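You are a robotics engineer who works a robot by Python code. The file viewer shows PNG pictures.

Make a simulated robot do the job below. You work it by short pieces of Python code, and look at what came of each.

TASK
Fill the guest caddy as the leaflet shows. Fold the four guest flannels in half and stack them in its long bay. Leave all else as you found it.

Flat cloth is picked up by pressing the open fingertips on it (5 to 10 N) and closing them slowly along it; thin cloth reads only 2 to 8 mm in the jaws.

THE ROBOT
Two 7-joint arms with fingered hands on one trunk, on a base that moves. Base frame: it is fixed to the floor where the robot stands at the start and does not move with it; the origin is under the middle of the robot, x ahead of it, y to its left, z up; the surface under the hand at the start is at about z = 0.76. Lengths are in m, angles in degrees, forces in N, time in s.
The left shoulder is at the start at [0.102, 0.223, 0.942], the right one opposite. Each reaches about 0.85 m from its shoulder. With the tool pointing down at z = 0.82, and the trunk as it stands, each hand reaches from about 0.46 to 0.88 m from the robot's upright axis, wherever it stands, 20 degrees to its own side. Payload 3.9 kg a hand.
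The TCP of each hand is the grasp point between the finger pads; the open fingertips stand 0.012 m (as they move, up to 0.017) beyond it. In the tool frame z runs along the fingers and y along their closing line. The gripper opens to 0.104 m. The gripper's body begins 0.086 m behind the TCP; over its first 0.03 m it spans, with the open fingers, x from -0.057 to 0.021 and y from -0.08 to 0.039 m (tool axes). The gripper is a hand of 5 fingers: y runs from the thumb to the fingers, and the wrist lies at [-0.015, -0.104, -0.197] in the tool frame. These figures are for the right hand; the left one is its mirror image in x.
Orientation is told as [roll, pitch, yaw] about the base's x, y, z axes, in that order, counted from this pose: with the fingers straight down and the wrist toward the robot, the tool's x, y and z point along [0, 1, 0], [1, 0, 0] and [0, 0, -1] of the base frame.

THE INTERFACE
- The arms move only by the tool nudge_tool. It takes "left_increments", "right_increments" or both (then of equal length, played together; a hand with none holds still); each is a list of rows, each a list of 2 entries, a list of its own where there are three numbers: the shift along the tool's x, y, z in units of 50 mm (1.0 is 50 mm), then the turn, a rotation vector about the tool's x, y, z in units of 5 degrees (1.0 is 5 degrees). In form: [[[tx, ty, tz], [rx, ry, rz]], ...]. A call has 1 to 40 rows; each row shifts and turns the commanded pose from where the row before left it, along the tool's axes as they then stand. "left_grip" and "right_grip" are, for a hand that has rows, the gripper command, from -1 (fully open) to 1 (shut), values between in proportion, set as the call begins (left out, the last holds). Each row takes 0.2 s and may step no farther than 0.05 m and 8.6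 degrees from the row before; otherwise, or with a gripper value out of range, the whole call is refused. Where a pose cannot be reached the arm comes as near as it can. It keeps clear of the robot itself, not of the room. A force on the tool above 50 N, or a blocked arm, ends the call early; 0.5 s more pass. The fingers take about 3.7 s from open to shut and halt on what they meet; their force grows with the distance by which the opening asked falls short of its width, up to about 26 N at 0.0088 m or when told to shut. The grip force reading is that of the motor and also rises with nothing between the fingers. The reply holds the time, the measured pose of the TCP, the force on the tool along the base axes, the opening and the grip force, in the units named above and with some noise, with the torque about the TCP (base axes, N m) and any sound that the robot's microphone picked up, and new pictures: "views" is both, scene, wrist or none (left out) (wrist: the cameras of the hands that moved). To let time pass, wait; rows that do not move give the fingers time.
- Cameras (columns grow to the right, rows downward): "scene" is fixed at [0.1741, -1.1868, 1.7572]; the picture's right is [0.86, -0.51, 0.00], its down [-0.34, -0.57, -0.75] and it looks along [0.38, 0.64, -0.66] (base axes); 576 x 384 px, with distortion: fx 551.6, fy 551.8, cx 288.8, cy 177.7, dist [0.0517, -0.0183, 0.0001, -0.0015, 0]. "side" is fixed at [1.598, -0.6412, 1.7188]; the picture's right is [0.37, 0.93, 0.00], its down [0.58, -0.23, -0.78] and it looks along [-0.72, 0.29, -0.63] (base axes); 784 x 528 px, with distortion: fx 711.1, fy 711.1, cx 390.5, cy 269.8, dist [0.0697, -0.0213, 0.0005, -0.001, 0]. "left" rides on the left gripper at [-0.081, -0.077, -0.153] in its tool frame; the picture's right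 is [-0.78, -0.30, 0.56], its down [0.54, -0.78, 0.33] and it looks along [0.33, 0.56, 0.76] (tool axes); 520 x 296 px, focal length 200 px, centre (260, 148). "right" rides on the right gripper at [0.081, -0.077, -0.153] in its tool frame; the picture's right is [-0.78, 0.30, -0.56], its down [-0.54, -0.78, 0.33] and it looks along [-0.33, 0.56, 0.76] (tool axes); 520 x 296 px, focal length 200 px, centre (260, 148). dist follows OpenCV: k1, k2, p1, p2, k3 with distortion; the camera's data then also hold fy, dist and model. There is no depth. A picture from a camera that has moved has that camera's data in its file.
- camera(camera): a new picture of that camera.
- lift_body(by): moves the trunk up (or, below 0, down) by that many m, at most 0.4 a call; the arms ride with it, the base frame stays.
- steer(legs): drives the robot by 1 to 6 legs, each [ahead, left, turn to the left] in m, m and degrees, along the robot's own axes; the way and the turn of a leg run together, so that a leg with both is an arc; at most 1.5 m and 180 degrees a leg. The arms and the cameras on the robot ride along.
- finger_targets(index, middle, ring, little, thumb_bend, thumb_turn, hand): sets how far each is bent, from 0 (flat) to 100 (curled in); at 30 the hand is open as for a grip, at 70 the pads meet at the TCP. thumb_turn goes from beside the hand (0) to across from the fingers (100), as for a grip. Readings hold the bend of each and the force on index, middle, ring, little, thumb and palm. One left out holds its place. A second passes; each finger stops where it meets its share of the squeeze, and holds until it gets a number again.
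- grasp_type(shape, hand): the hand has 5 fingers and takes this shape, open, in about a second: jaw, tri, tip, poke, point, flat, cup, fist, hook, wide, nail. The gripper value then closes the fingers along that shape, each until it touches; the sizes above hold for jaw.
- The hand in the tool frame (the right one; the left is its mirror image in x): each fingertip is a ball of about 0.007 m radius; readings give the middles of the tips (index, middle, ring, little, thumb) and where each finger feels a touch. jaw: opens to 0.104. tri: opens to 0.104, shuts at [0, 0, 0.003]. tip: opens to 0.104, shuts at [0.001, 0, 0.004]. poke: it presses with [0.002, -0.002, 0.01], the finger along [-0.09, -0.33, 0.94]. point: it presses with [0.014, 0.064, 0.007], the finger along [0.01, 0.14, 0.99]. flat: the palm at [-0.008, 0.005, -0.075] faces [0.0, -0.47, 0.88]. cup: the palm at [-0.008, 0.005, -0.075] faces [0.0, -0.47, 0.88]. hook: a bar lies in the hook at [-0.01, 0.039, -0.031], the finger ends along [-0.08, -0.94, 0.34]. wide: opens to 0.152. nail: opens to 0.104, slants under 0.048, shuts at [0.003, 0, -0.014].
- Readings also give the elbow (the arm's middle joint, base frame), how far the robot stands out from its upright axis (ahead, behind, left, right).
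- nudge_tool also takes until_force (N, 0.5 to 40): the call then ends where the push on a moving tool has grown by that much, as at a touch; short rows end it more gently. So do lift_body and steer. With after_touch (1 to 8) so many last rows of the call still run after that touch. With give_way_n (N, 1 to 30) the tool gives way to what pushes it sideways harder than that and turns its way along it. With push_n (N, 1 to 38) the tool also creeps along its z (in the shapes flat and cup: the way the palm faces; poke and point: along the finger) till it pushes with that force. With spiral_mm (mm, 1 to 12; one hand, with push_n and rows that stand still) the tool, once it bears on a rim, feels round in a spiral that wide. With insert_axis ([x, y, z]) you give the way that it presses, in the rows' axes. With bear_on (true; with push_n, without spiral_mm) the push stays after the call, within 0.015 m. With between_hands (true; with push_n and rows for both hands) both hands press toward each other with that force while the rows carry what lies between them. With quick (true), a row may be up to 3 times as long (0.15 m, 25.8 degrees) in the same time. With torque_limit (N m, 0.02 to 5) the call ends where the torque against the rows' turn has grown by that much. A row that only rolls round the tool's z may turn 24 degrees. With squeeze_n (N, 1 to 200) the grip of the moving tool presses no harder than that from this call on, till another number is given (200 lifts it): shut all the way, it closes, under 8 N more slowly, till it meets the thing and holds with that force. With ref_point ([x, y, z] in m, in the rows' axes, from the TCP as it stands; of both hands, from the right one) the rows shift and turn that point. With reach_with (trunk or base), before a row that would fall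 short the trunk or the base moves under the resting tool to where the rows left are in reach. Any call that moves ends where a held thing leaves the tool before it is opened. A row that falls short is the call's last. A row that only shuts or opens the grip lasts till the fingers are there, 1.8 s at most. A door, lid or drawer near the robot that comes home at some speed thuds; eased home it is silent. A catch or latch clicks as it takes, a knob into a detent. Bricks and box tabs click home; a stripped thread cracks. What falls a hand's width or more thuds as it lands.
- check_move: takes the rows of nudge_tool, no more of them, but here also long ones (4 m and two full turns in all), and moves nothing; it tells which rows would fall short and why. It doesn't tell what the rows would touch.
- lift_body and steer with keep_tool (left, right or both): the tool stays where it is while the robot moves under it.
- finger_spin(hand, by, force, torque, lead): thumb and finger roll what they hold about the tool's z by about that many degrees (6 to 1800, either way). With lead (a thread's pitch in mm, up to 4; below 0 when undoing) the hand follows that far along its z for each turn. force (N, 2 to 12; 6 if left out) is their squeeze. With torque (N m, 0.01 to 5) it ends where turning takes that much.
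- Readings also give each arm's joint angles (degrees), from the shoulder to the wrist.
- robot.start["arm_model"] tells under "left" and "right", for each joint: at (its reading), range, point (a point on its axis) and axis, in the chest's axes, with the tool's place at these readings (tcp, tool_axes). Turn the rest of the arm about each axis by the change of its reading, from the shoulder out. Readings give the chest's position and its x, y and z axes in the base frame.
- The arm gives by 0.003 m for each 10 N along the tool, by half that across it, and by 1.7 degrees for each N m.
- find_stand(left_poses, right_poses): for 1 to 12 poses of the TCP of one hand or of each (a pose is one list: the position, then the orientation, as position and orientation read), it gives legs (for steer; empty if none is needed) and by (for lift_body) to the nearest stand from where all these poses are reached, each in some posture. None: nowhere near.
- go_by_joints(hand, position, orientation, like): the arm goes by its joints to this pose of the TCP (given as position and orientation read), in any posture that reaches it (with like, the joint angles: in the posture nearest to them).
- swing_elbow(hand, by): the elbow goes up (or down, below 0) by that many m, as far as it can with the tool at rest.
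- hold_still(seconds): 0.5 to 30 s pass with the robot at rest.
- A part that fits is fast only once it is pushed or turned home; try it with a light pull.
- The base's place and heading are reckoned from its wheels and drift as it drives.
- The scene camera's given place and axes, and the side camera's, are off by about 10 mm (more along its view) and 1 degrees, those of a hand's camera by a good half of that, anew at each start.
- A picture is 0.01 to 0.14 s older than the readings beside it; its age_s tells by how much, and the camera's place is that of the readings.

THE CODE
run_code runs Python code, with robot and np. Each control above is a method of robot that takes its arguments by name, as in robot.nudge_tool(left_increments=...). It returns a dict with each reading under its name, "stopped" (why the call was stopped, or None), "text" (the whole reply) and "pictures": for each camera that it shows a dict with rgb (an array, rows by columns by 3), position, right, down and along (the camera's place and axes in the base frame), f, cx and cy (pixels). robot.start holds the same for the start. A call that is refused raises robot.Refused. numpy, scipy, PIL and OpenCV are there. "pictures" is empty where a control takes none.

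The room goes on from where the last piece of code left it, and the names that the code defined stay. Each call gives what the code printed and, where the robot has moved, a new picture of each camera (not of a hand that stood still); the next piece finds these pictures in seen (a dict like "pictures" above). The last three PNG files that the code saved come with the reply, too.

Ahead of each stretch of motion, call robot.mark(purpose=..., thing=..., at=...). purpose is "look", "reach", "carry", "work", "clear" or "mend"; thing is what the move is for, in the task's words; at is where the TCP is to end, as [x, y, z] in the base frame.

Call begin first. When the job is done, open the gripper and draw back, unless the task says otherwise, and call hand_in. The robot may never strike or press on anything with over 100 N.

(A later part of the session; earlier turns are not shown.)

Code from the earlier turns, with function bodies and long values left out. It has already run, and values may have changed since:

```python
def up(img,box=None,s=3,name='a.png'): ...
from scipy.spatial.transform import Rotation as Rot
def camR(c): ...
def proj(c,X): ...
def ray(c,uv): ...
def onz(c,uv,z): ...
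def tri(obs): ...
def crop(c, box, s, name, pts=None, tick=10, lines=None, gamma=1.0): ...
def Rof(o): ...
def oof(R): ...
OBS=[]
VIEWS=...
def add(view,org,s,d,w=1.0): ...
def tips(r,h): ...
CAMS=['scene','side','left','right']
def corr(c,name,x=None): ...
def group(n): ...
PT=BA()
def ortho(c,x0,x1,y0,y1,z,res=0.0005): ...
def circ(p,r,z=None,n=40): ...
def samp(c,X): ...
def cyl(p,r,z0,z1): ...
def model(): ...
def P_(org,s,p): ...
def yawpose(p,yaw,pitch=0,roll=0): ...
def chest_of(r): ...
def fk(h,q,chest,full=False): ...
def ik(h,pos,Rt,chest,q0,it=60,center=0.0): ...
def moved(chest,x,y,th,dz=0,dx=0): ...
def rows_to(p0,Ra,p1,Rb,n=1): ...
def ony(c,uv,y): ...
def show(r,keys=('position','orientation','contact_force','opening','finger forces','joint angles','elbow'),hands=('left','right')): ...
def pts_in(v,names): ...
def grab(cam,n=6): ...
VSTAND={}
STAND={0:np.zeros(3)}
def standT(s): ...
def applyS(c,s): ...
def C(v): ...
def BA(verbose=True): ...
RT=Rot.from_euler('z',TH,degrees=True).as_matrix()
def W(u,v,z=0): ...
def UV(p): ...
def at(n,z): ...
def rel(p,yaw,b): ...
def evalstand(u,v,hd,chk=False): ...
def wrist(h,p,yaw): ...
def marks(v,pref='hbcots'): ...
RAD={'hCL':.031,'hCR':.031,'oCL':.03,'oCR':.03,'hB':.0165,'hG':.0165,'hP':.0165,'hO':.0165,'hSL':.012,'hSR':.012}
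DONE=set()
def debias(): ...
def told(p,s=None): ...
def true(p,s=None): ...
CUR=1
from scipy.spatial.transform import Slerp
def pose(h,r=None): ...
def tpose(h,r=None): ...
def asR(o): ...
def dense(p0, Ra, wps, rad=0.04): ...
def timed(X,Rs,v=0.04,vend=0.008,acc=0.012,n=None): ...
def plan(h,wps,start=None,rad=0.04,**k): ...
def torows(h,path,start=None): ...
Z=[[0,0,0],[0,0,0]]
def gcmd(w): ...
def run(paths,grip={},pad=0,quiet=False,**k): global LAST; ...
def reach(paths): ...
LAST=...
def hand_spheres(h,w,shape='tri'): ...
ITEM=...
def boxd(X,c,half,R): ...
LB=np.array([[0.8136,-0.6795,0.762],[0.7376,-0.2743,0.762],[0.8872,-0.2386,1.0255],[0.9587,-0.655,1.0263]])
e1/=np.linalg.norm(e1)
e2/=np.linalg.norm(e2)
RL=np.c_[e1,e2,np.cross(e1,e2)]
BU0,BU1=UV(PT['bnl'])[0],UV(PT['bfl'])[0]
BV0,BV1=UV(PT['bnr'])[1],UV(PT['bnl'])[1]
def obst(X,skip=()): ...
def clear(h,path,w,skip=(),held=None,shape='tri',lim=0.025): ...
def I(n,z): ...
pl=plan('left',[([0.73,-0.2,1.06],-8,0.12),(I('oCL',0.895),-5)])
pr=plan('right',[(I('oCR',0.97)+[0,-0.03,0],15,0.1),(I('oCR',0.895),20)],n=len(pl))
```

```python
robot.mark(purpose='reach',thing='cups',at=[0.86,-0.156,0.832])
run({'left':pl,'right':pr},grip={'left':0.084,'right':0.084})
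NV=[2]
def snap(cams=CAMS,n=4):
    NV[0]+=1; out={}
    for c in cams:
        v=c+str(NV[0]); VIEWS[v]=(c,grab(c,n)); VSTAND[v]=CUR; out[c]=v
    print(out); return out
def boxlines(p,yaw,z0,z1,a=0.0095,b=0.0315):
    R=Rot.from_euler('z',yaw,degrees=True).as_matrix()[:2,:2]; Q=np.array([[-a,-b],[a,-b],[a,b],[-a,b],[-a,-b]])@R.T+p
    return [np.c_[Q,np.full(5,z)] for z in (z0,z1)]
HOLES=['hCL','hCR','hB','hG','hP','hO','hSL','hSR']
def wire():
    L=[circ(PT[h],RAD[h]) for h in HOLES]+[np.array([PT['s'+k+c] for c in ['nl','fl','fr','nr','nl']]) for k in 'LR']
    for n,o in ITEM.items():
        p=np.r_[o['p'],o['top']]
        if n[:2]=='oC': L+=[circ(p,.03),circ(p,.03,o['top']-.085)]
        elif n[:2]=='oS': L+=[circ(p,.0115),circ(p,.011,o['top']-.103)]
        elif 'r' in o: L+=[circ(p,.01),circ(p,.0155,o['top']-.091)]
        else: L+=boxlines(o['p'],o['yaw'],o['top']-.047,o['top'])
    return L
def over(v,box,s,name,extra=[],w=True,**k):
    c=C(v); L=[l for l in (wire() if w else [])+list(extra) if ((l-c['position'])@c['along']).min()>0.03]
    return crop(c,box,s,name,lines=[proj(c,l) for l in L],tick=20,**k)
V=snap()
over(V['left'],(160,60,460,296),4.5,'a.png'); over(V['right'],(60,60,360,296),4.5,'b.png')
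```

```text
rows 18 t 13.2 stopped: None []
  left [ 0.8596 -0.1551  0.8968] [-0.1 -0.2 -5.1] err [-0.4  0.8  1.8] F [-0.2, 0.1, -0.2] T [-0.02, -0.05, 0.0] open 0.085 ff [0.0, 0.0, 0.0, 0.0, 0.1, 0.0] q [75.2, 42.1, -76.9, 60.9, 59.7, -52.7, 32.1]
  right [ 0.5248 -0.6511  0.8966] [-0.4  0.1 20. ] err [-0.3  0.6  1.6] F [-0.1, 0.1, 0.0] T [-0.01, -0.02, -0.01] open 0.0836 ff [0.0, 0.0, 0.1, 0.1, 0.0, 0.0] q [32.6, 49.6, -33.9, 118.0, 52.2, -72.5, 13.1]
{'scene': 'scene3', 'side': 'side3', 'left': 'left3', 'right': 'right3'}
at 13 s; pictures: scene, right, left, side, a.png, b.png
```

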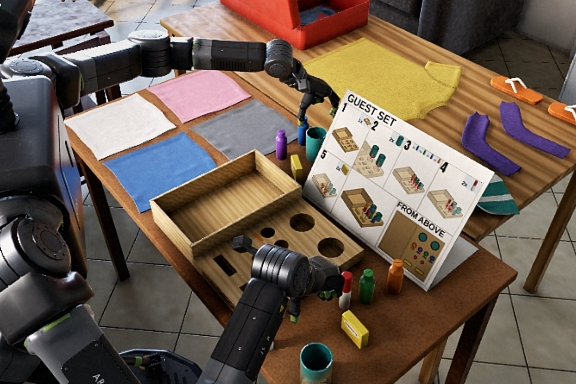

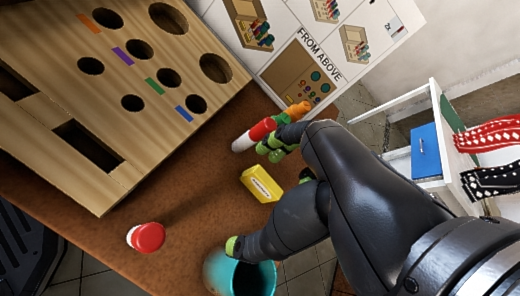

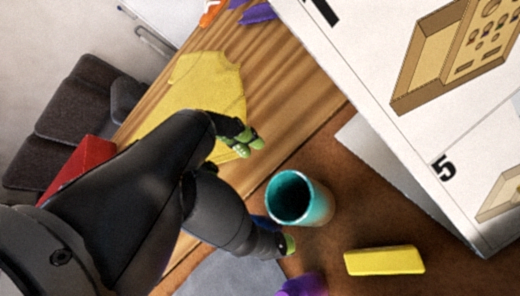

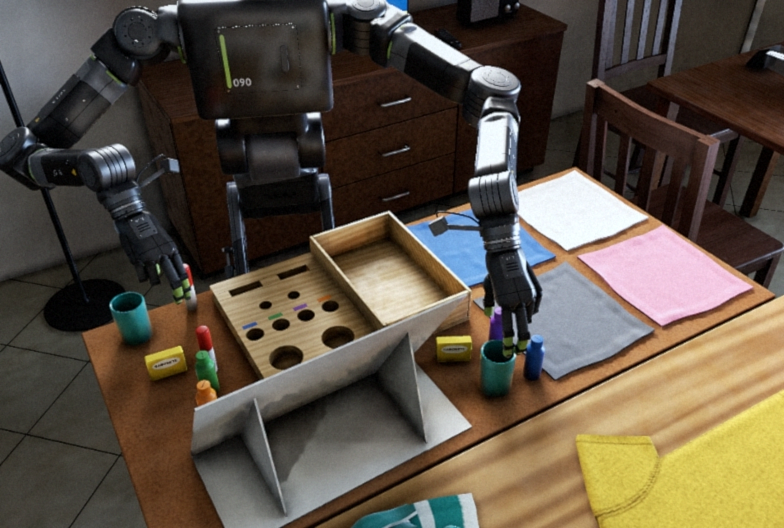

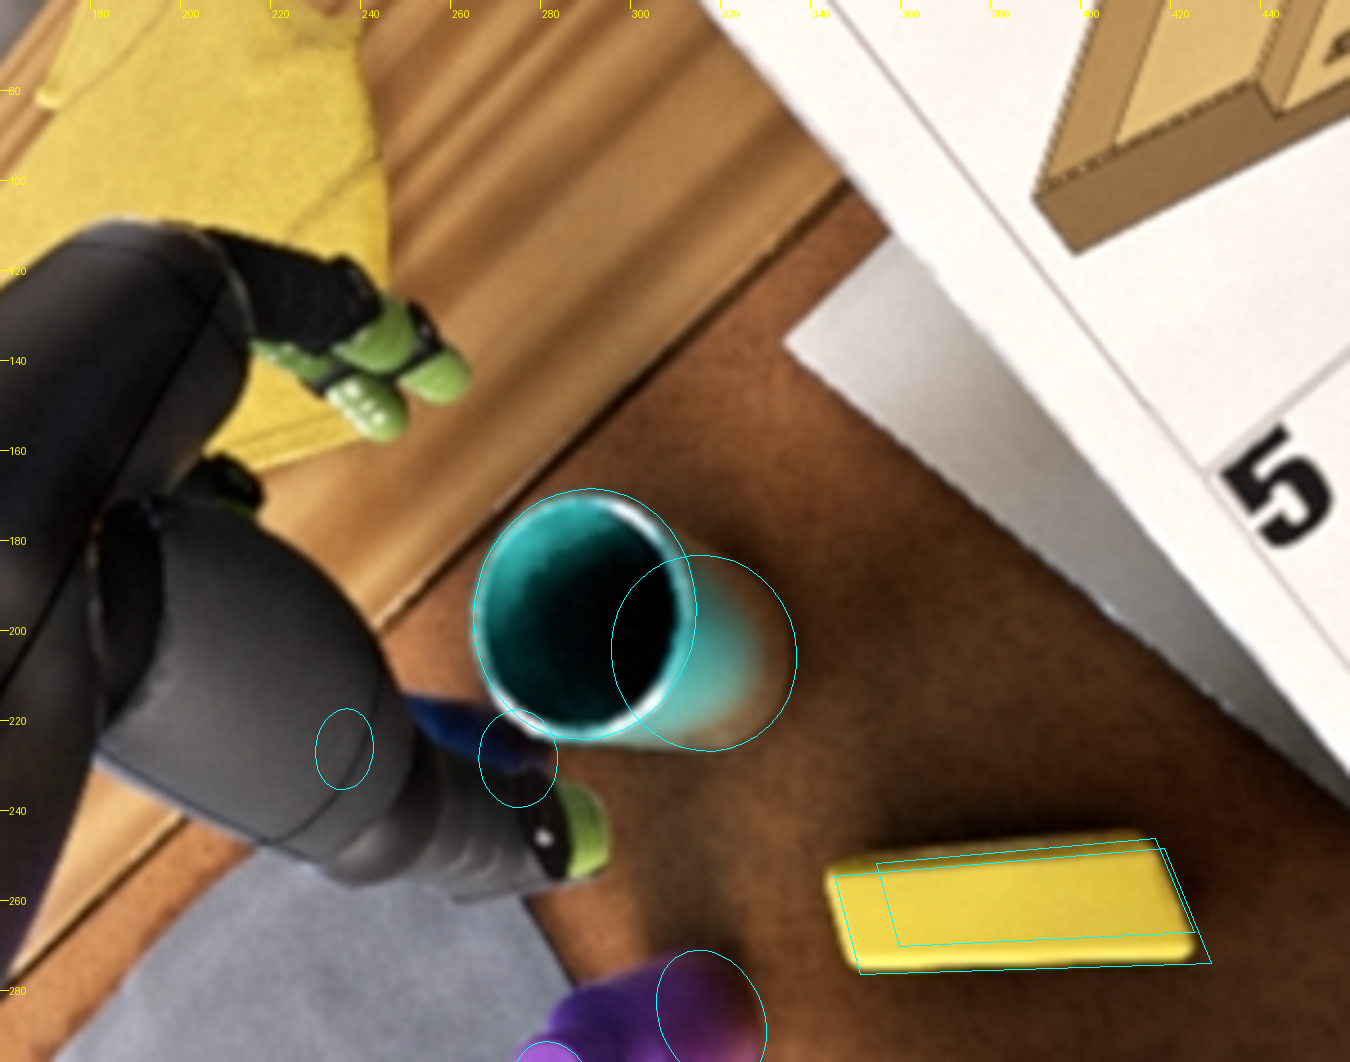

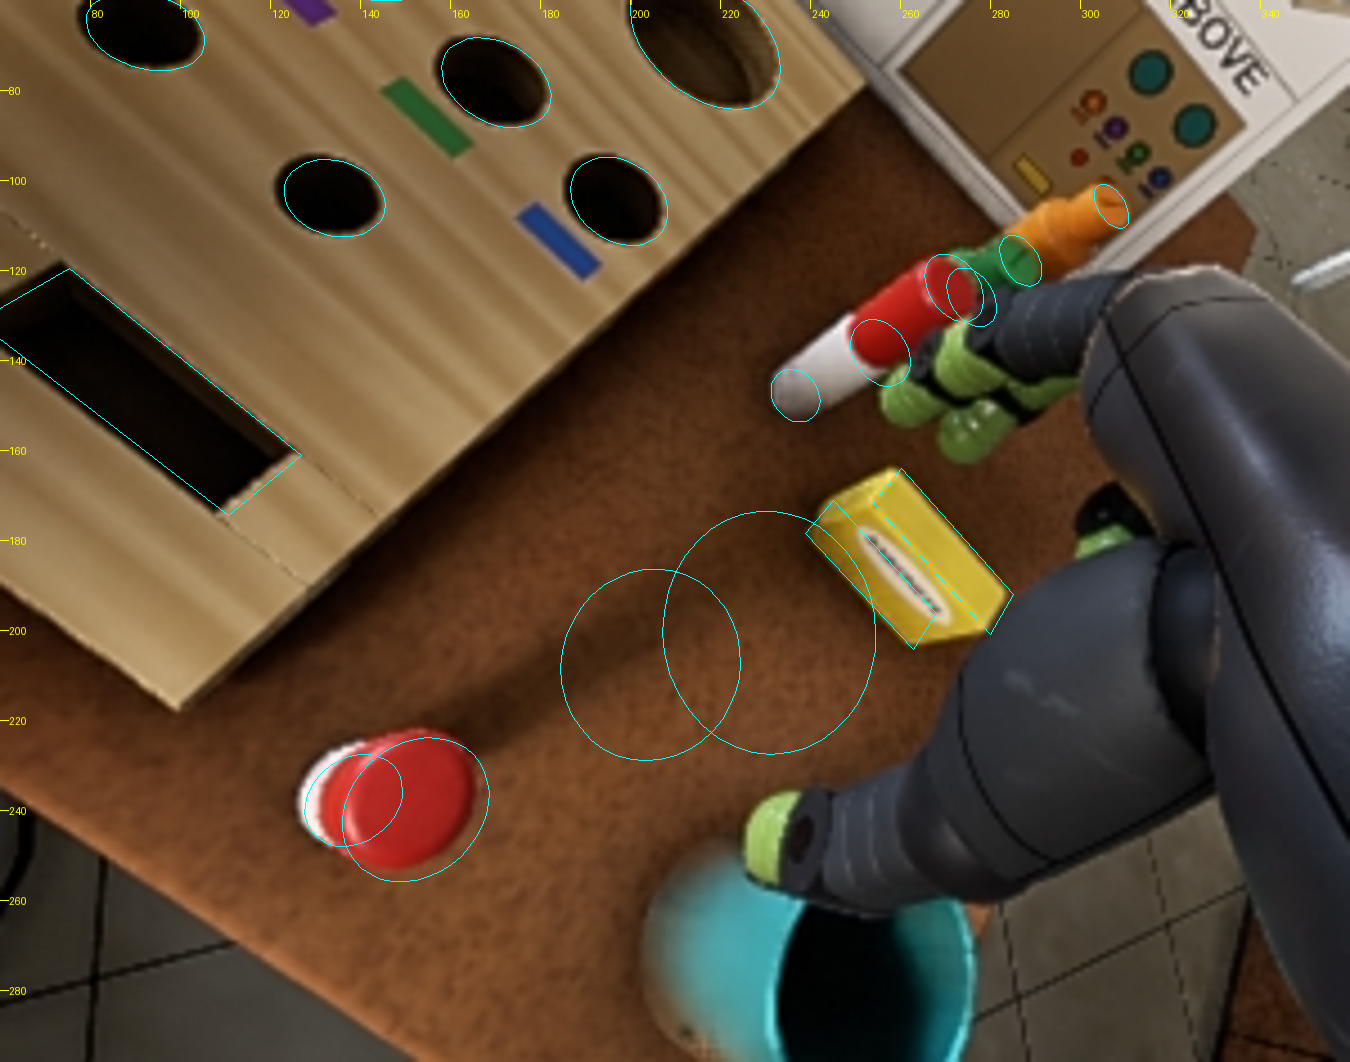

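```python
print(LAST['text'])
over(V['scene'],(230,230,430,384),6,'a.png'); over(V['side'],(70,240,270,420),6,'b.png'); crop(C(V['right']),(0,0,330,296),4,'c.png',tick=20)
```

```text
clock: 13.2
left_position: [0.8547, -0.1541, 0.8968]
left_orientation: [-0.1, -0.2, -4.7]
left_contact_force: [-0.2, 0.1, -0.2]
left_torque: [-0.02, -0.05, 0.0]
left_opening: 0.085
left_finger_force: 0.1
left_shape: tri
left_bend: [38.0, 38.0, 95.0, 96.0, 38.0, 98.0]
left_finger forces: [0.0, 0.0, 0.0, 0.0, 0.1, 0.0]
left_fingertips: [[-0.0085, 0.0486, 0.0039], [0.0085, 0.0485, 0.0043], [0.0255, -0.007, -0.0541], [0.0377, -0.0078, -0.0624], [-0.0001, -0.0501, 0.0028]]
left_joint angles: [75.2, 42.1, -76.9, 60.9, 59.7, -52.7, 32.1]
left_elbow: [0.478, 0.002, 1.121]
right_position: [0.5233, -0.6524, 0.8966]
right_orientation: [-0.4, 0.1, 20.4]
right_contact_force: [-0.1, 0.1, 0.0]
right_torque: [-0.01, -0.02, -0.01]
right_opening: 0.0836
right_finger_force: 0.1
right_shape: tri
right_bend: [38.0, 37.0, 95.0, 96.0, 38.0, 98.0]
right_finger forces: [0.0, 0.0, 0.1, 0.1, 0.0, 0.0]
right_fingertips: [[0.0093, 0.0487, 0.0044], [-0.0081, 0.0496, 0.0034], [-0.025, -0.0067, -0.0556], [-0.0371, -0.0082, -0.0624], [0.0008, -0.0506, 0.0031]]
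right_joint angles: [32.6, 49.6, -33.9, 118.0, 52.2, -72.5, 13.1]
right_elbow: [0.178, -0.847, 1.009]
left joints allow a turn about the tool's z of: [50.0, -70.0]
right joints allow a turn about the tool's z of: [70.0, -190.0]
trunk travel left (down, up): [-0.305, 0.087]
robot x, y, heading: [0.1309, -0.3605, -12.0]
stands out: [0.74, 0.36, 0.5, 0.54]
chest position: [0.111, -0.3576, 1.1899]
chest axes: [[0.9782, -0.2055, -0.0303], [0.2056, 0.9786, -0.0001], [0.0297, -0.0061, 0.9995]]
at 13 s; pictures: a.png, b.png, c.png
```

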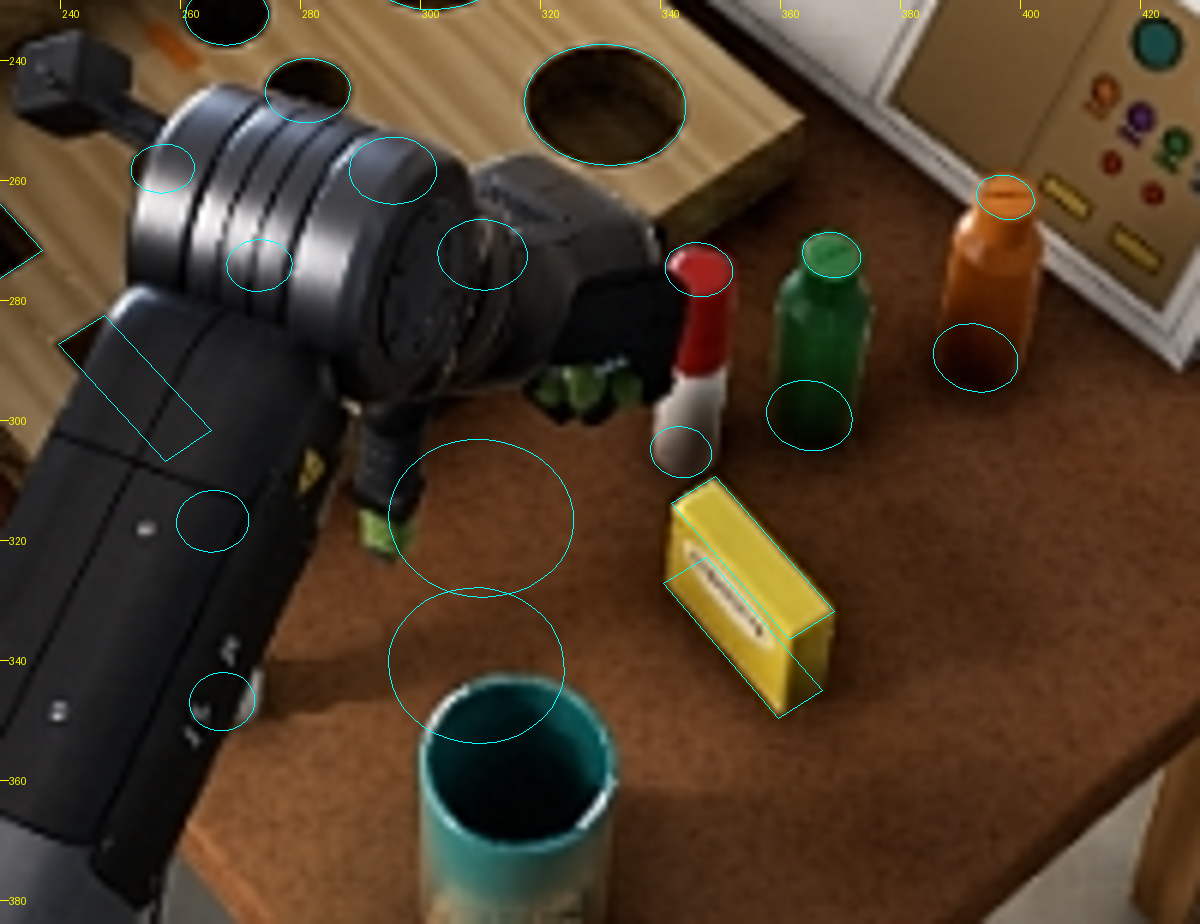

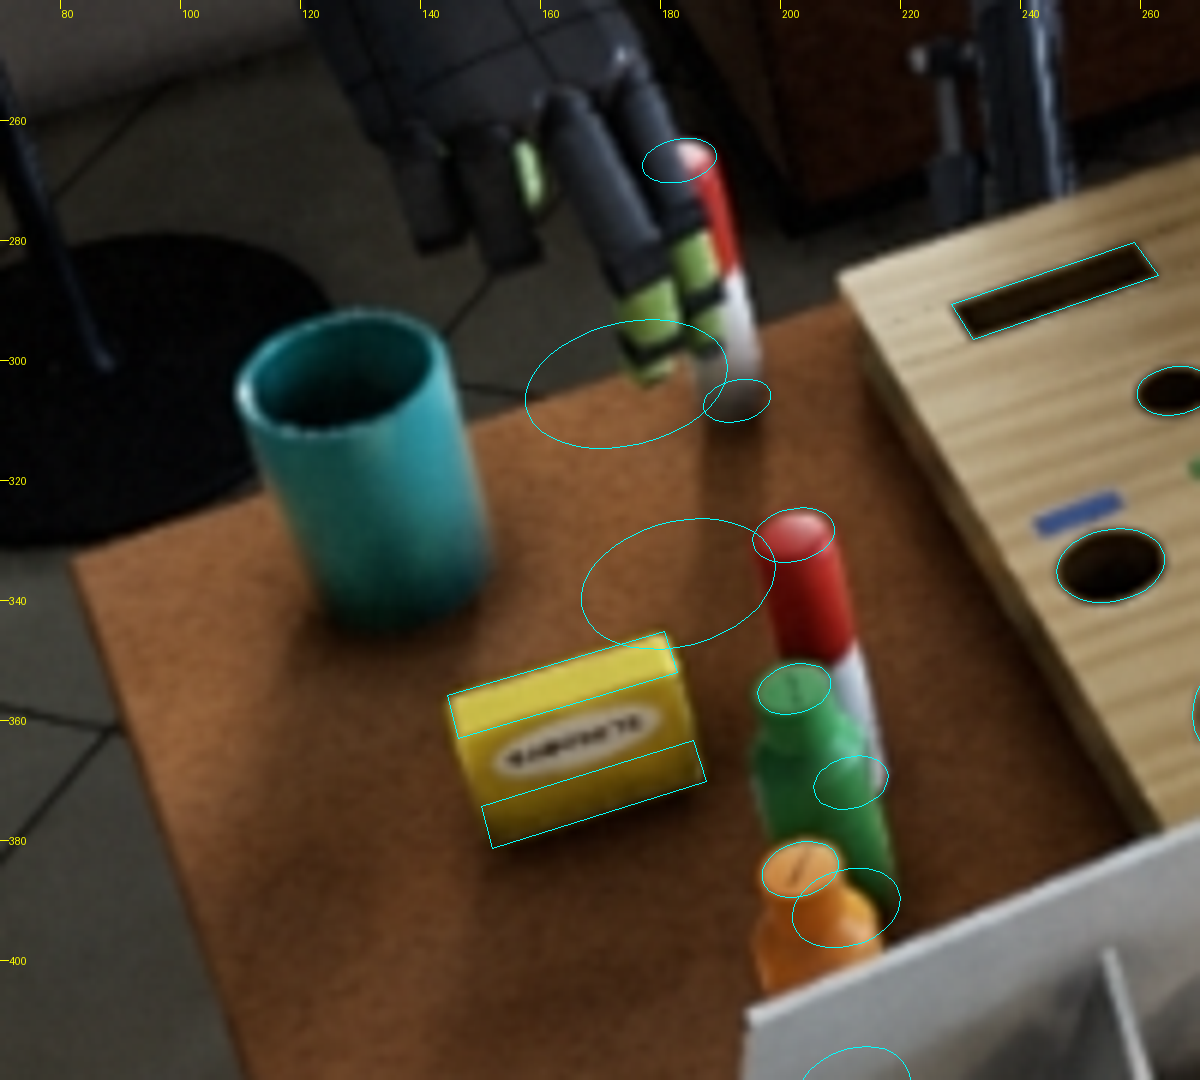

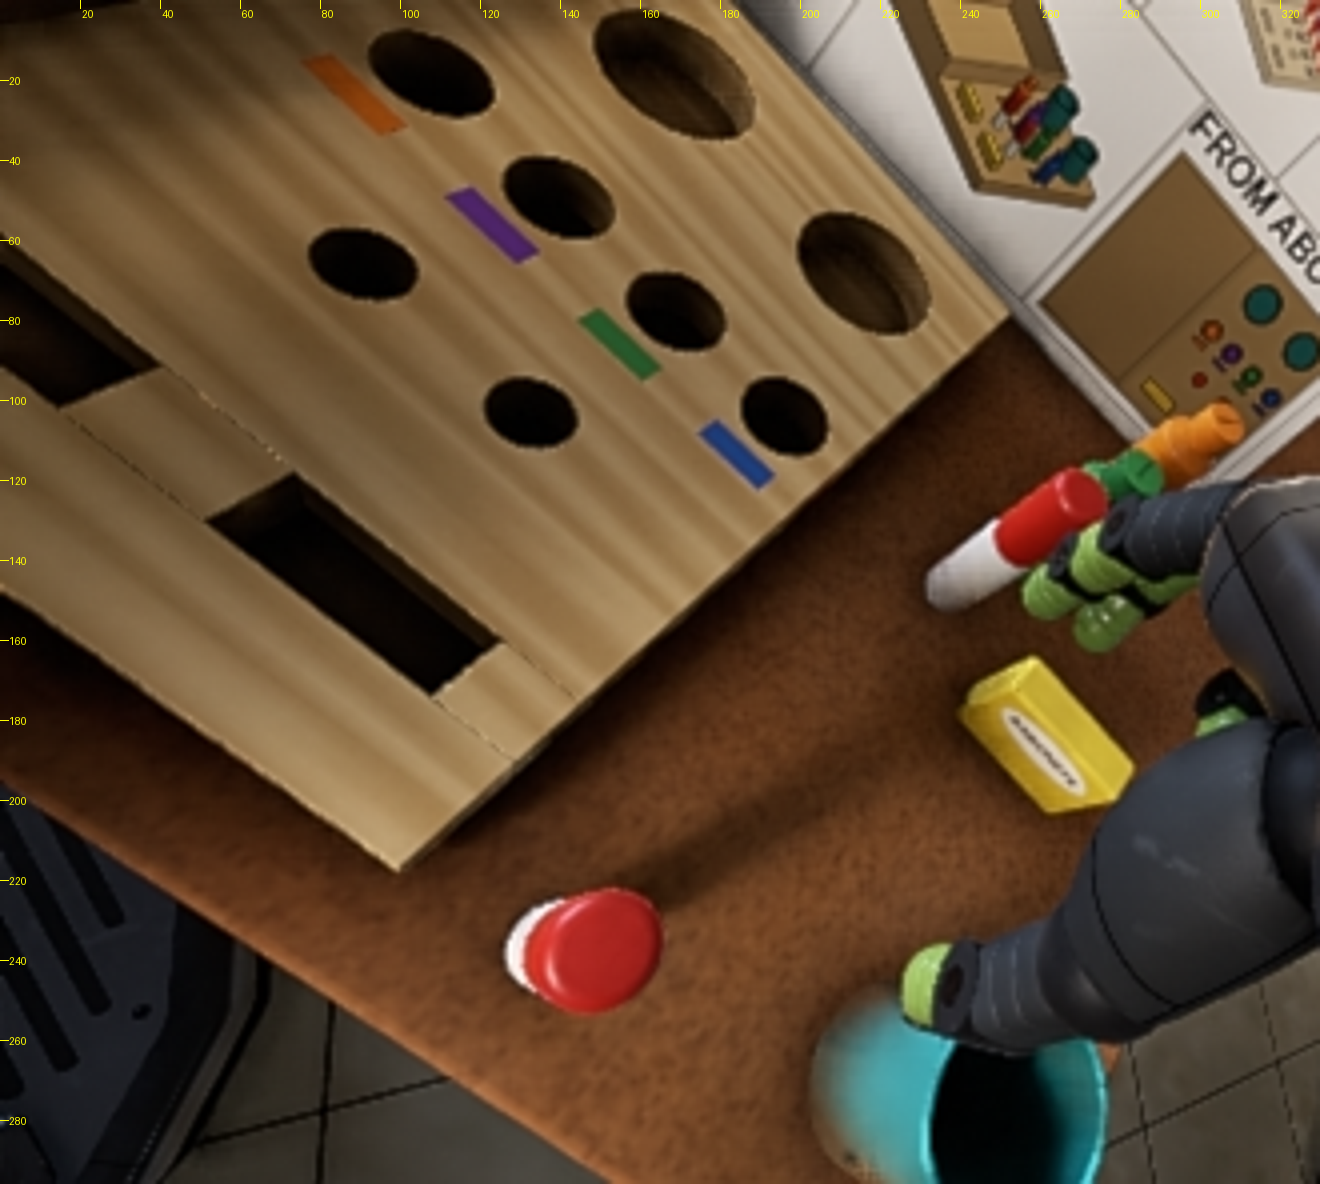

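```python
add('right3',(0,0),4,dict(hO=(432,73),hP=(559,197),hG=(676,311),hB=(785,416),hSL=(363,264),hSR=(531,412),hCL=(674,75),hCR=(864,273),tO=(355,94),tP=(492,225),tG=(620,345),tB=(736,455),sRfl=(296,472),sRfr=(503,641),sRnr=(432,695),sRnl=(205,521),sLfr=(163,366),sLnr=(60,408),cnr=(398,873),cfr=(1011,317),oS1=(603,946),oS2=(1081,494),oG=(1141,472),oO=(1226,423)))
add('left3',(160,60),4.5,dict(oCL=(583,616)))
add('left3',(160,60),4.5,dict(qLfl=(824,875),qLfr=(1157,842),qLnr=(1198,962),qLnl=(850,974)),0.4)
add('scene3',(230,230),6,dict(oCR2=(518,761))); add('side3',(70,240),6,dict(oCR2=(342,373)))
PT['oCR2']=tri([(C(v),uv) for v,k,uv,w in OBS if k=='oCR2']); RAD['oCR2']=0.03
debias(); BA()
for k,v in PT.items():
    if k[0] in 'hoq': print(k,v)
for n in ITEM:
    if n in PT and n[0]=='o': ITEM[n]['p']=PT[n][:2].copy()
ITEM['oCR']['p']=PT['oCR2'][:2].copy()
over('right3',(60,60,360,296),4.5,'b.png')
```

```text
scene [-5.3 -4.9 -0.6] [-0.31  0.35 -0.14]
side [ 3.2  3.4 -4. ] [-0.28  0.63  0.02]
left [-3.7 -2.7  2.8] [ 0.38  0.36 -0.03]
right [ 3.7 -6.7 -5.3] [-0.18 -0.23  0.27]
z [0.7951 0.836  0.7657] stands {0: array([0., 0., 0.]), 1: array([ 0.0036, -0.0008, -0.0046])}
left0 [ 0.  -0.1 -0. ] [-0.01 -0.03  0.03]
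right0 [ 0.1 -0.2  0.5] [-0.01 -0.04 -0.01]
left1 [-0.2  0.1 -0. ] [ 0.02  0.07 -0.01]
right1 [-0.   0.  -0.4] [ 0.    0.03 -0.02]
left2 [0.1 0.  0.1] [-0.   -0.01 -0.02]
right2 [-0.6  0.  -0. ] [ 0.04  0.04 -0.01]
left3 [ 0.  -0.  -0.1] [ 0.   -0.01  0.  ]
right3 [ 0.4  0.1 -0. ] [-0.03 -0.03  0.04]
rms 0.5301663553901146
[('left0', 'kl4', [-0.9, -4.7]), ('right0', 'cfr', [-0.3, -1.0]), ('right0', 'kr4', [0.4, -2.6]), ('right0', 'kr0', [-1.6, 0.9]), ('left2', 'oS1', [-0.8, -0.5]), ('left2', 'qRnl', [0.2, 1.0]), ('left2', 'qRfl', [0.7, 0.6]), ('right1', 'sLnr', [-1.0, 0.3]), ('left1', 'fPnr', [-0.2, -1.2]), ('scene1', 'bnr', [-0.2, 1.9]), ('side0', 'kr3', [1.2, 0.5]), ('side0', 'kr1', [0.1, -0.9])]
hB [ 0.6059 -0.5267  0.7951]
hCL [ 0.671  -0.3855  0.795 ]
hCR [ 0.6862 -0.4885  0.795 ]
hG [ 0.5982 -0.4752  0.7951]
hO [ 0.5831 -0.3722  0.7951]
hP [ 0.5906 -0.4237  0.7951]
hSL [ 0.5236 -0.4297  0.7951]
hSR [ 0.5325 -0.4889  0.7951]
oB [ 0.8616 -0.0813  0.853 ]
oCL [ 0.86   -0.1555  0.847 ]
oCR [ 0.5251 -0.6528  0.8462]
oG [ 0.6841 -0.6277  0.8521]
oO [ 0.7529 -0.638   0.8523]
oP [ 0.7751 -0.106   0.8536]
oS1 [ 0.4443 -0.6207  0.8651]
oS2 [ 0.6345 -0.6173  0.8646]
qLfl [ 0.7894 -0.1678  0.8083]
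qLfr [ 0.7694 -0.2286  0.8097]
qLnl [ 0.771  -0.1615  0.8077]
qLnr [ 0.7509 -0.2212  0.8082]
qRfl [ 0.6165 -0.6579  0.8095]
qRfr [ 0.6205 -0.7212  0.8098]
qRnl [ 0.5987 -0.6586  0.8076]
qRnr [ 0.6018 -0.7225  0.8076]
oCR2 [ 0.4881 -0.7323  0.8471]
at 13 s; pictures: b.png
```

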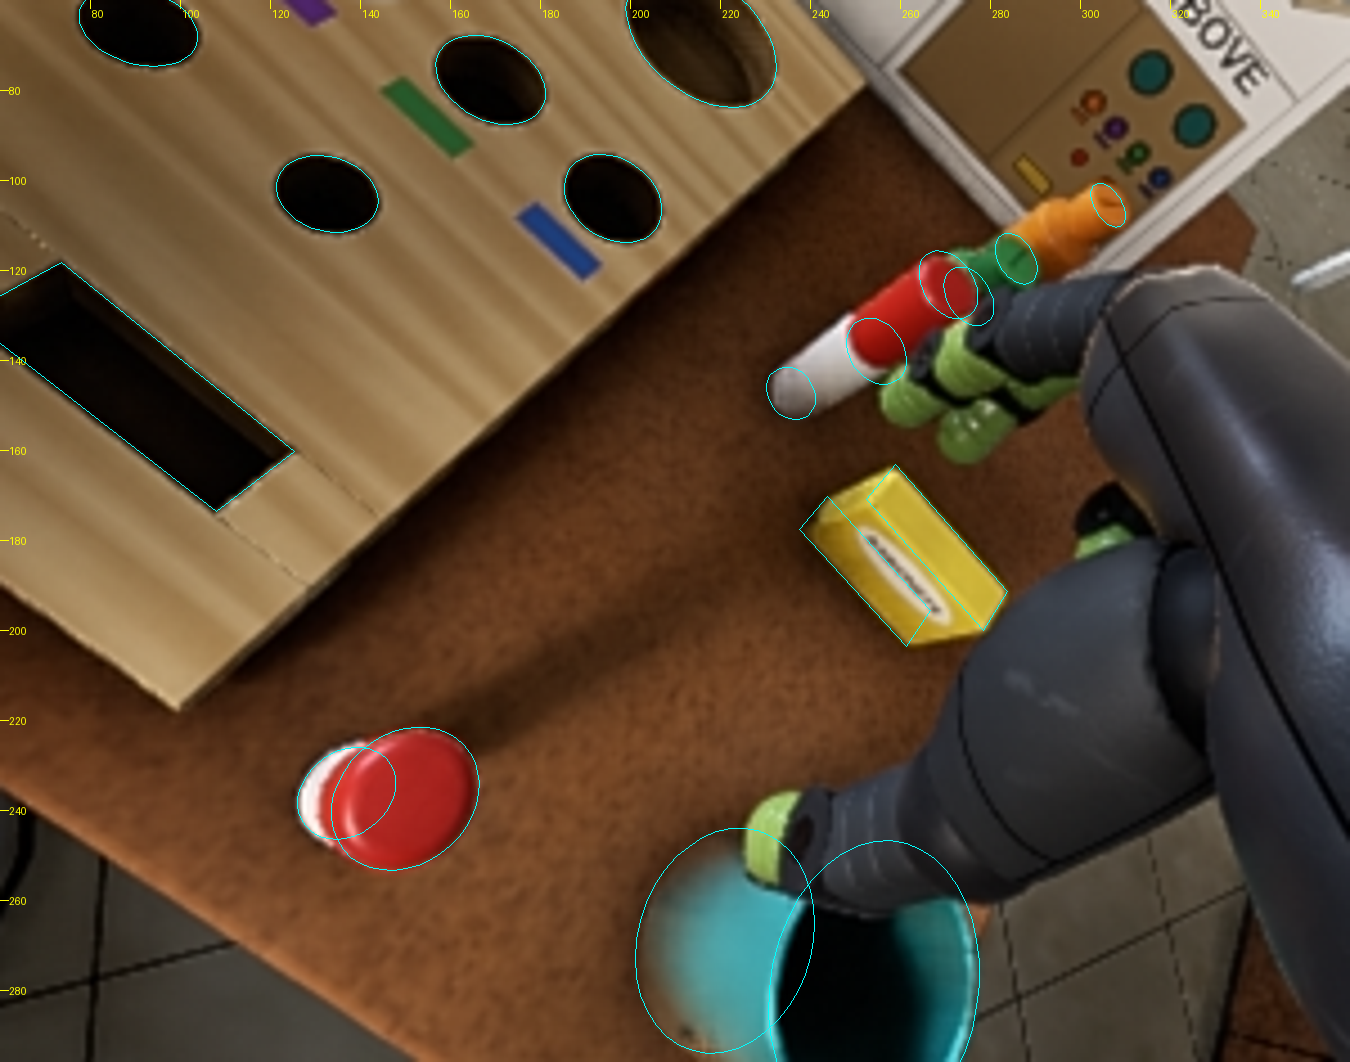

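```python
pr=plan('right',[(I('oCR',0.893)+[0.005,0.01,0],15,0.02),(I('oCR',0.875),15)])
pl=plan('left',[(I('oCL',0.833),-5)],n=len(pr))
clear('left',pl,0.084); clear('right',pr,0.084); reach({'left':pl,'right':pr})
robot.mark(purpose='reach',thing='cups',at=list(I('oCR',0.833)))
run({'left':pl,'right':pr})
V=snap(['left','right'])
over(V['left'],(160,60,460,296),4,'a.png'); over(V['right'],(60,60,360,296),4,'b.png')
```

```text
left clear {'oCL': (9, 5), 'oB': (15, 5), 'soapL': (25, 5)} of 6
right clear {'oCR': (21, 5)} of 6
n 6 ['every row is in reach']
rows 6 t 15.0 stopped: None []
  left [ 0.8597 -0.1555  0.8334] [ 0.1  0.3 -4.9] err [-0.3 -0.   0.4] F [-0.2, 0.3, 0.1] T [-0.04, -0.03, 0.0] open 0.085 ff [0.1, 0.0, 0.0, 0.0, 0.0, 0.0] q [70.3, 38.6, -78.4, 53.9, 59.2, -45.5, 31.2]
  right [ 0.4878 -0.733   0.8739] [ 0.3  0.1 14.9] err [-0.3 -0.7 -1.1] F [-0.1, 0.2, 0.2] T [-0.03, 0.01, -0.01] open 0.0836 ff [0.0, 0.0, 0.0, 0.0, 0.0, 0.0] q [19.2, 63.5, -25.7, 117.2, 58.9, -59.6, 10.1]
{'left': 'left4', 'right': 'right4'}
at 15 s; pictures: scene, right, left, side, a.png, b.png
```

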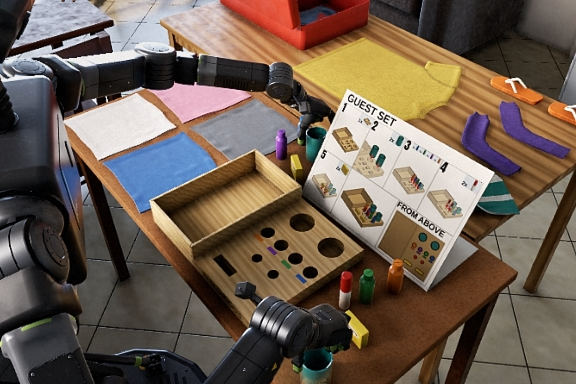

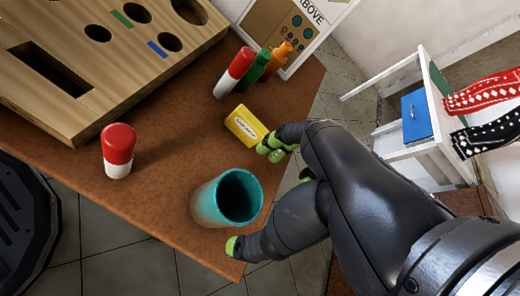

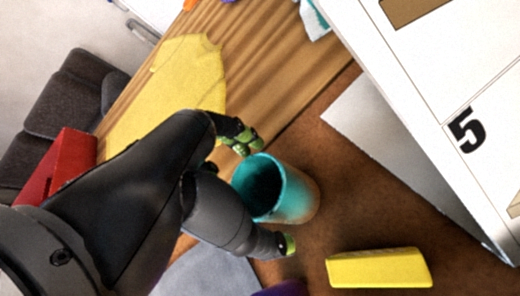

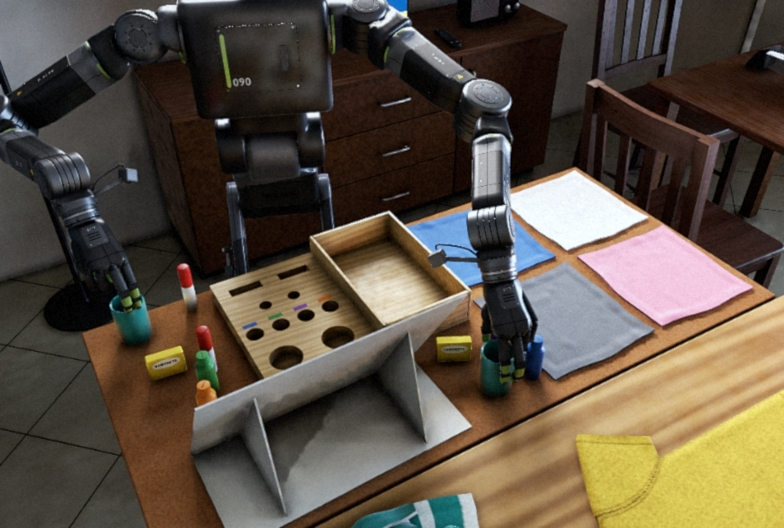

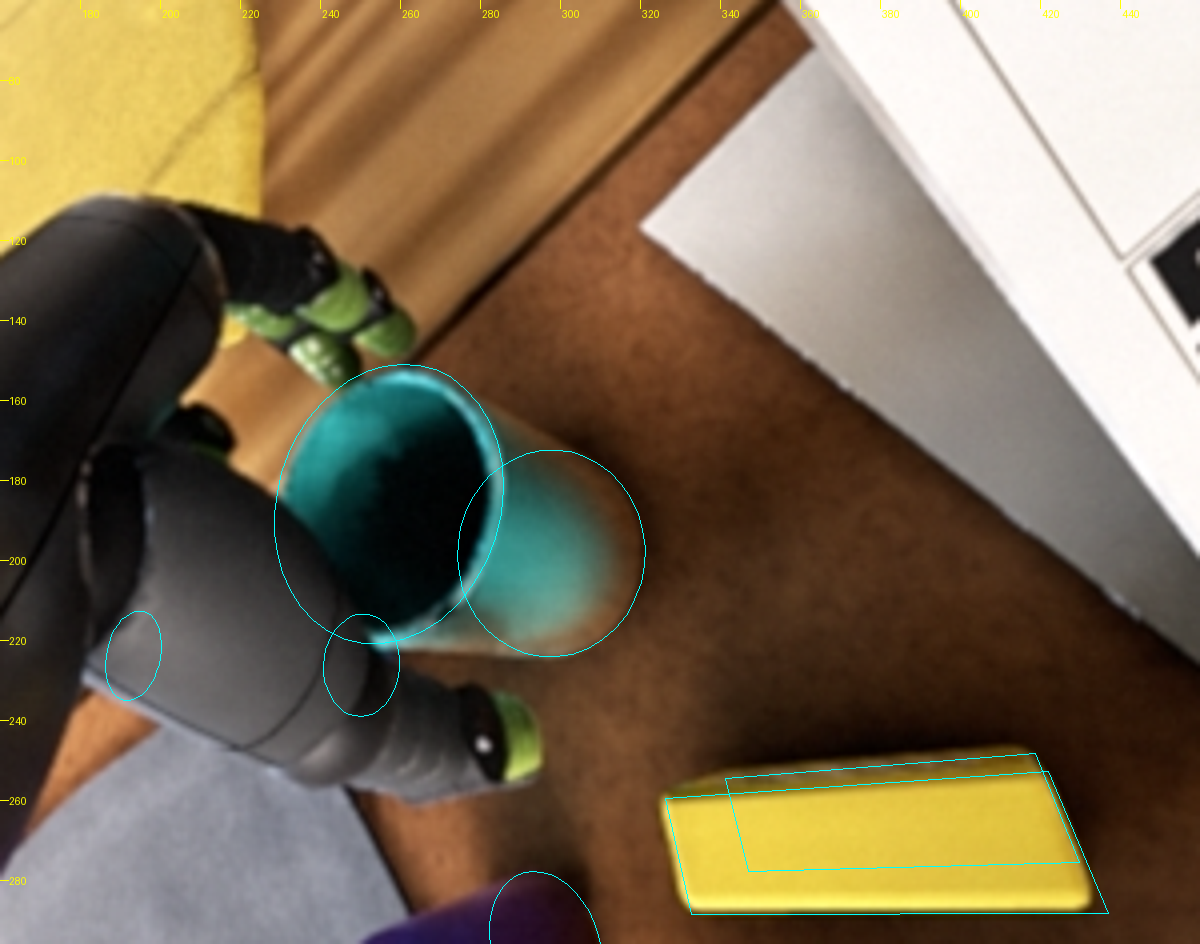

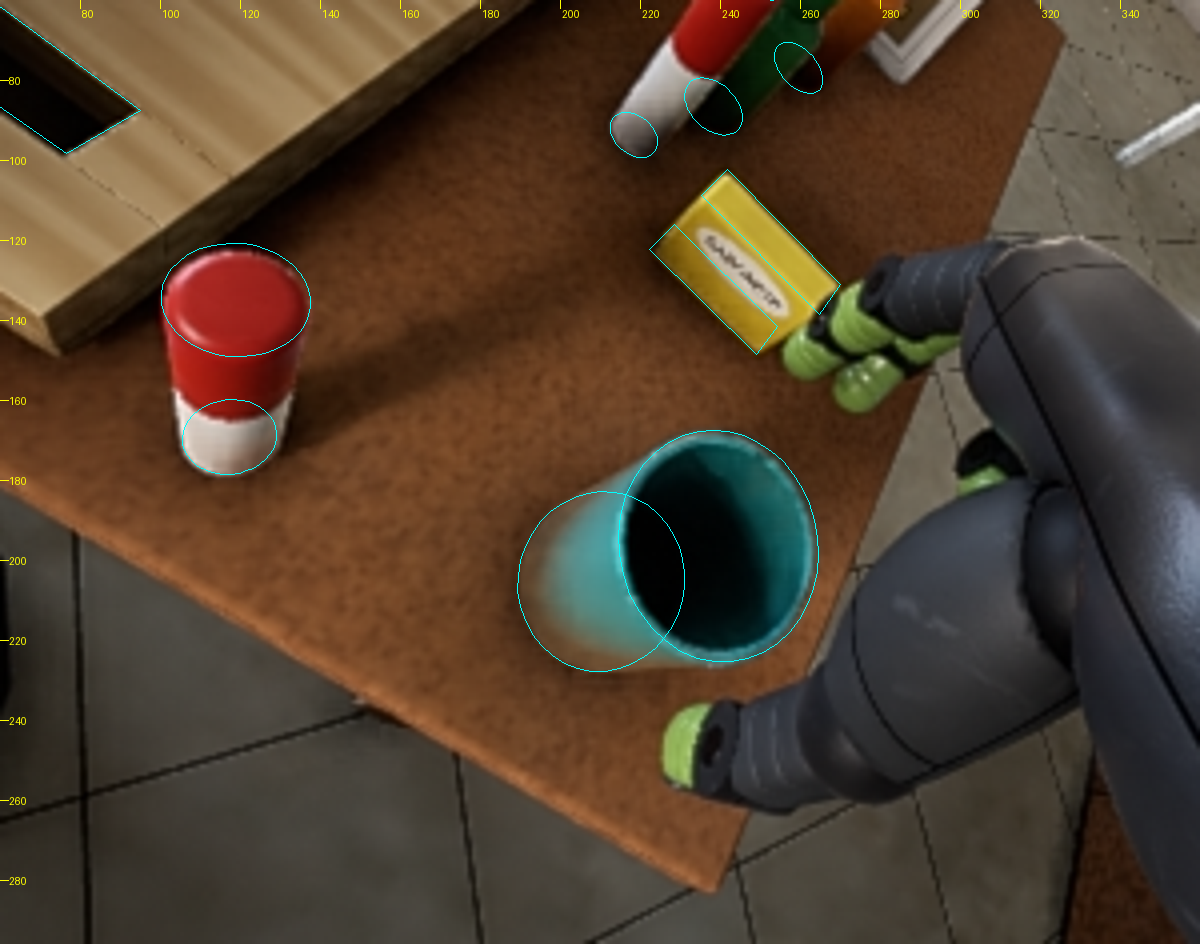

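```python
run({'right':plan('right',[(I('oCR',0.833)+[-0.0005,0,0],15)])})
r=run({'left':[],'right':[]},grip={'left':0,'right':0},pad=1,squeeze_n=14)
print(r['text'])
```

```text
rows 3 t 16.0 stopped: None []
  right [ 0.4874 -0.7313  0.8328] [ 0.  -0.1 14.9] err [-0.2  1.  -0.2] F [0.2, 0.0, -0.1] T [0.0, 0.02, 0.01] open 0.0836 ff [0.1, 0.1, 0.0, 0.0, 0.0, 0.1] q [15.7, 61.0, -27.8, 114.2, 54.4, -54.8, 8.9]
rows 1 t 18.6 stopped: None []
  left [ 0.8596 -0.1552  0.8328] [ 0.1  0.3 -4.9] err None F [-0.1, 0.1, -0.1] T [-0.03, -0.07, 0.01] open 0.0512 ff [6.9, 6.3, 0.0, 0.0, 12.7, 0.1] q [70.2, 38.6, -78.4, 53.9, 59.2, -45.5, 31.2]
  right [ 0.4879 -0.7315  0.833 ] [ 0.  -0.1 14.9] err None F [0.3, 0.4, 0.4] T [-0.04, 0.02, -0.01] open 0.0512 ff [6.1, 6.8, 0.0, 0.1, 13.1, 0.0] q [15.7, 61.1, -27.7, 114.2, 54.4, -54.8, 8.9]
clock: 18.6
left_position: [0.8549, -0.153, 0.8328]
left_orientation: [0.1, 0.3, -4.6]
left_contact_force: [-0.1, 0.1, -0.1]
left_mean force: [-0.05, 0.1, 0.11]
left_torque: [-0.03, -0.07, 0.01]
left_opening: 0.0512
left_finger_force: 13.9
left_shape: tri
left_bend: [50.0, 51.0, 98.0, 99.0, 50.0, 100.0]
left_finger forces: [6.9, 6.3, 0.0, 0.0, 12.7, 0.1]
left_fingertips: [[-0.0087, 0.032, 0.0039], [0.0095, 0.0321, 0.0036], [0.025, -0.0066, -0.0602], [0.0362, -0.0071, -0.0659], [0.0008, -0.0349, 0.0029]]
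left_touch: [[-0.0076, 0.0276, 0.0038], [0.0068, 0.0281, 0.0035], -, -, [-0.0007, -0.0294, 0.0033]]
left_joint angles: [70.2, 38.6, -78.4, 53.9, 59.2, -45.5, 31.2]
left_elbow: [0.479, -0.014, 1.0959]
right_position: [0.4859, -0.731, 0.833]
right_orientation: [0.0, -0.1, 15.2]
right_contact_force: [0.3, 0.4, 0.4]
right_mean force: [0.31, 0.08, 0.19]
right_torque: [-0.04, 0.02, -0.01]
right_opening: 0.0512
right_finger_force: 14.1
right_shape: tri
right_bend: [50.0, 50.0, 100.0, 100.0, 51.0, 100.0]
right_finger forces: [6.1, 6.8, 0.0, 0.1, 13.1, 0.0]
right_fingertips: [[0.0094, 0.0319, 0.0033], [-0.0092, 0.0337, 0.0041], [-0.025, -0.0061, -0.0643], [-0.0371, -0.0072, -0.0689], [0.0003, -0.0351, 0.0027]]
right_touch: [[0.008, 0.0282, 0.0036], [-0.0088, 0.0275, 0.0035], -, -, [0.0005, -0.0297, 0.0033]]
right_joint angles: [15.7, 61.1, -27.7, 114.2, 54.4, -54.8, 8.9]
right_elbow: [0.101, -0.872, 1.033]
left joints allow a turn about the tool's z of: [40.0, -70.0]
right joints allow a turn about the tool's z of: [120.0, -190.0]
trunk travel left (down, up): [-0.305, 0.087]
robot x, y, heading: [0.1309, -0.3605, -12.0]
stands out: [0.73, 0.36, 0.48, 0.58]
chest position: [0.1108, -0.358, 1.1905]
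chest axes: [[0.9782, -0.2055, -0.0299], [0.2056, 0.9786, 0.0002], [0.0292, -0.0064, 0.9996]]
at 19 s; pictures: scene, right, left, side
```

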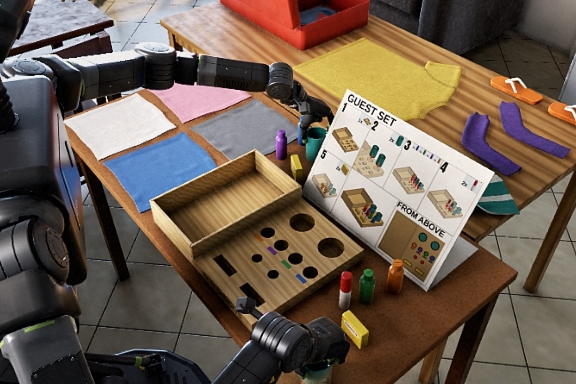

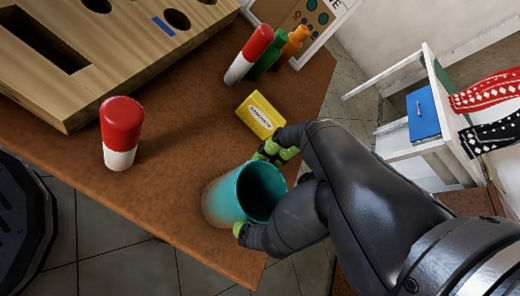

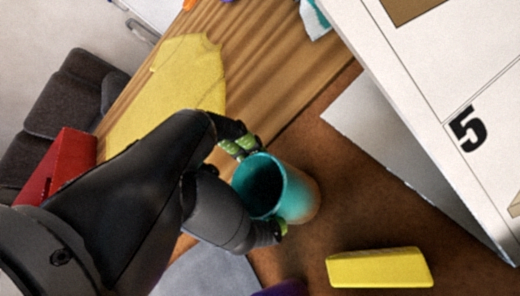

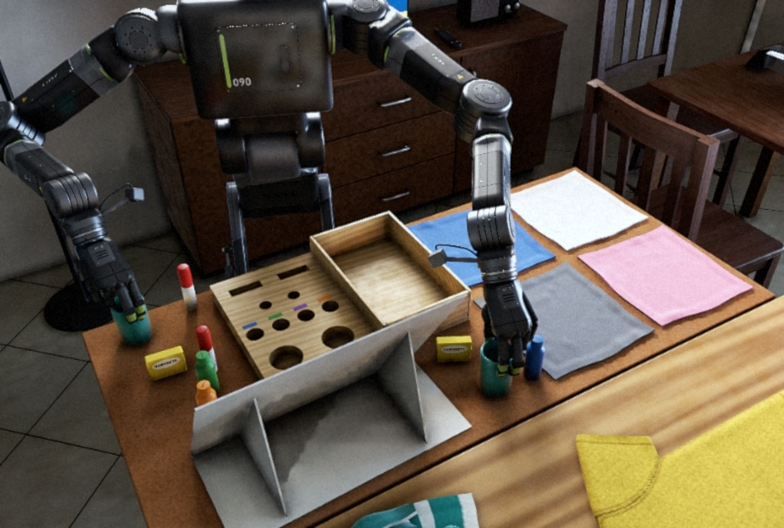

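```python
def H(n,z): return np.r_[PT[n][:2],z]
pl=plan('left',[(I('oCL',0.935),-5,0.04),([0.715,-0.22,0.94],-15,0.08),(H('hCL',0.935),-25,0.035),(H('hCL',0.875),-25)])
clear('left',pl,0.055,skip=('oCL',),held=(0.03,0.071)); reach({'left':pl})
robot.mark(purpose='carry',thing='cup',at=list(H('hCL',0.842)))
run({'left':pl})
V=snap(['left','scene','side'])
def heldcyl(h,r,zt,zb,off=(0,0)):
    p,R=tpose(h); a=np.linspace(0,2*np.pi,40)
    return [p+np.c_[off[0]+r*np.cos(a),off[1]+r*np.sin(a),np.full(40,z)]@R.T for z in (zt,zb)]
E=heldcyl('left',0.0293,-0.014,0.071)
over(V['left'],(200,80,520,296),4.3,'a.png',E); over(V['scene'],(250,160,360,260),9,'b.png',E); over(V['side'],(280,270,400,370),9,'c.png',E)
```

```text
left clear {'held-deck': (8, 14)} of 15
n 15 ['every row is in reach']
rows 15 t 22.6 stopped: None []
  left [ 0.6713 -0.3851  0.8745] [  0.    0.  -25.1] err [ 0.3  0.4 -0.5] F [-0.4, 0.1, -1.2] T [-0.03, -0.05, 0.01] open 0.0504 ff [7.1, 6.1, 0.0, 0.0, 13.4, 0.1] q [71.2, 34.4, -83.8, 99.3, 41.3, -65.6, 59.1]
{'left': 'left5', 'scene': 'scene5', 'side': 'side5'}
at 23 s; pictures: scene, left, side, a.png, b.png, c.png
```

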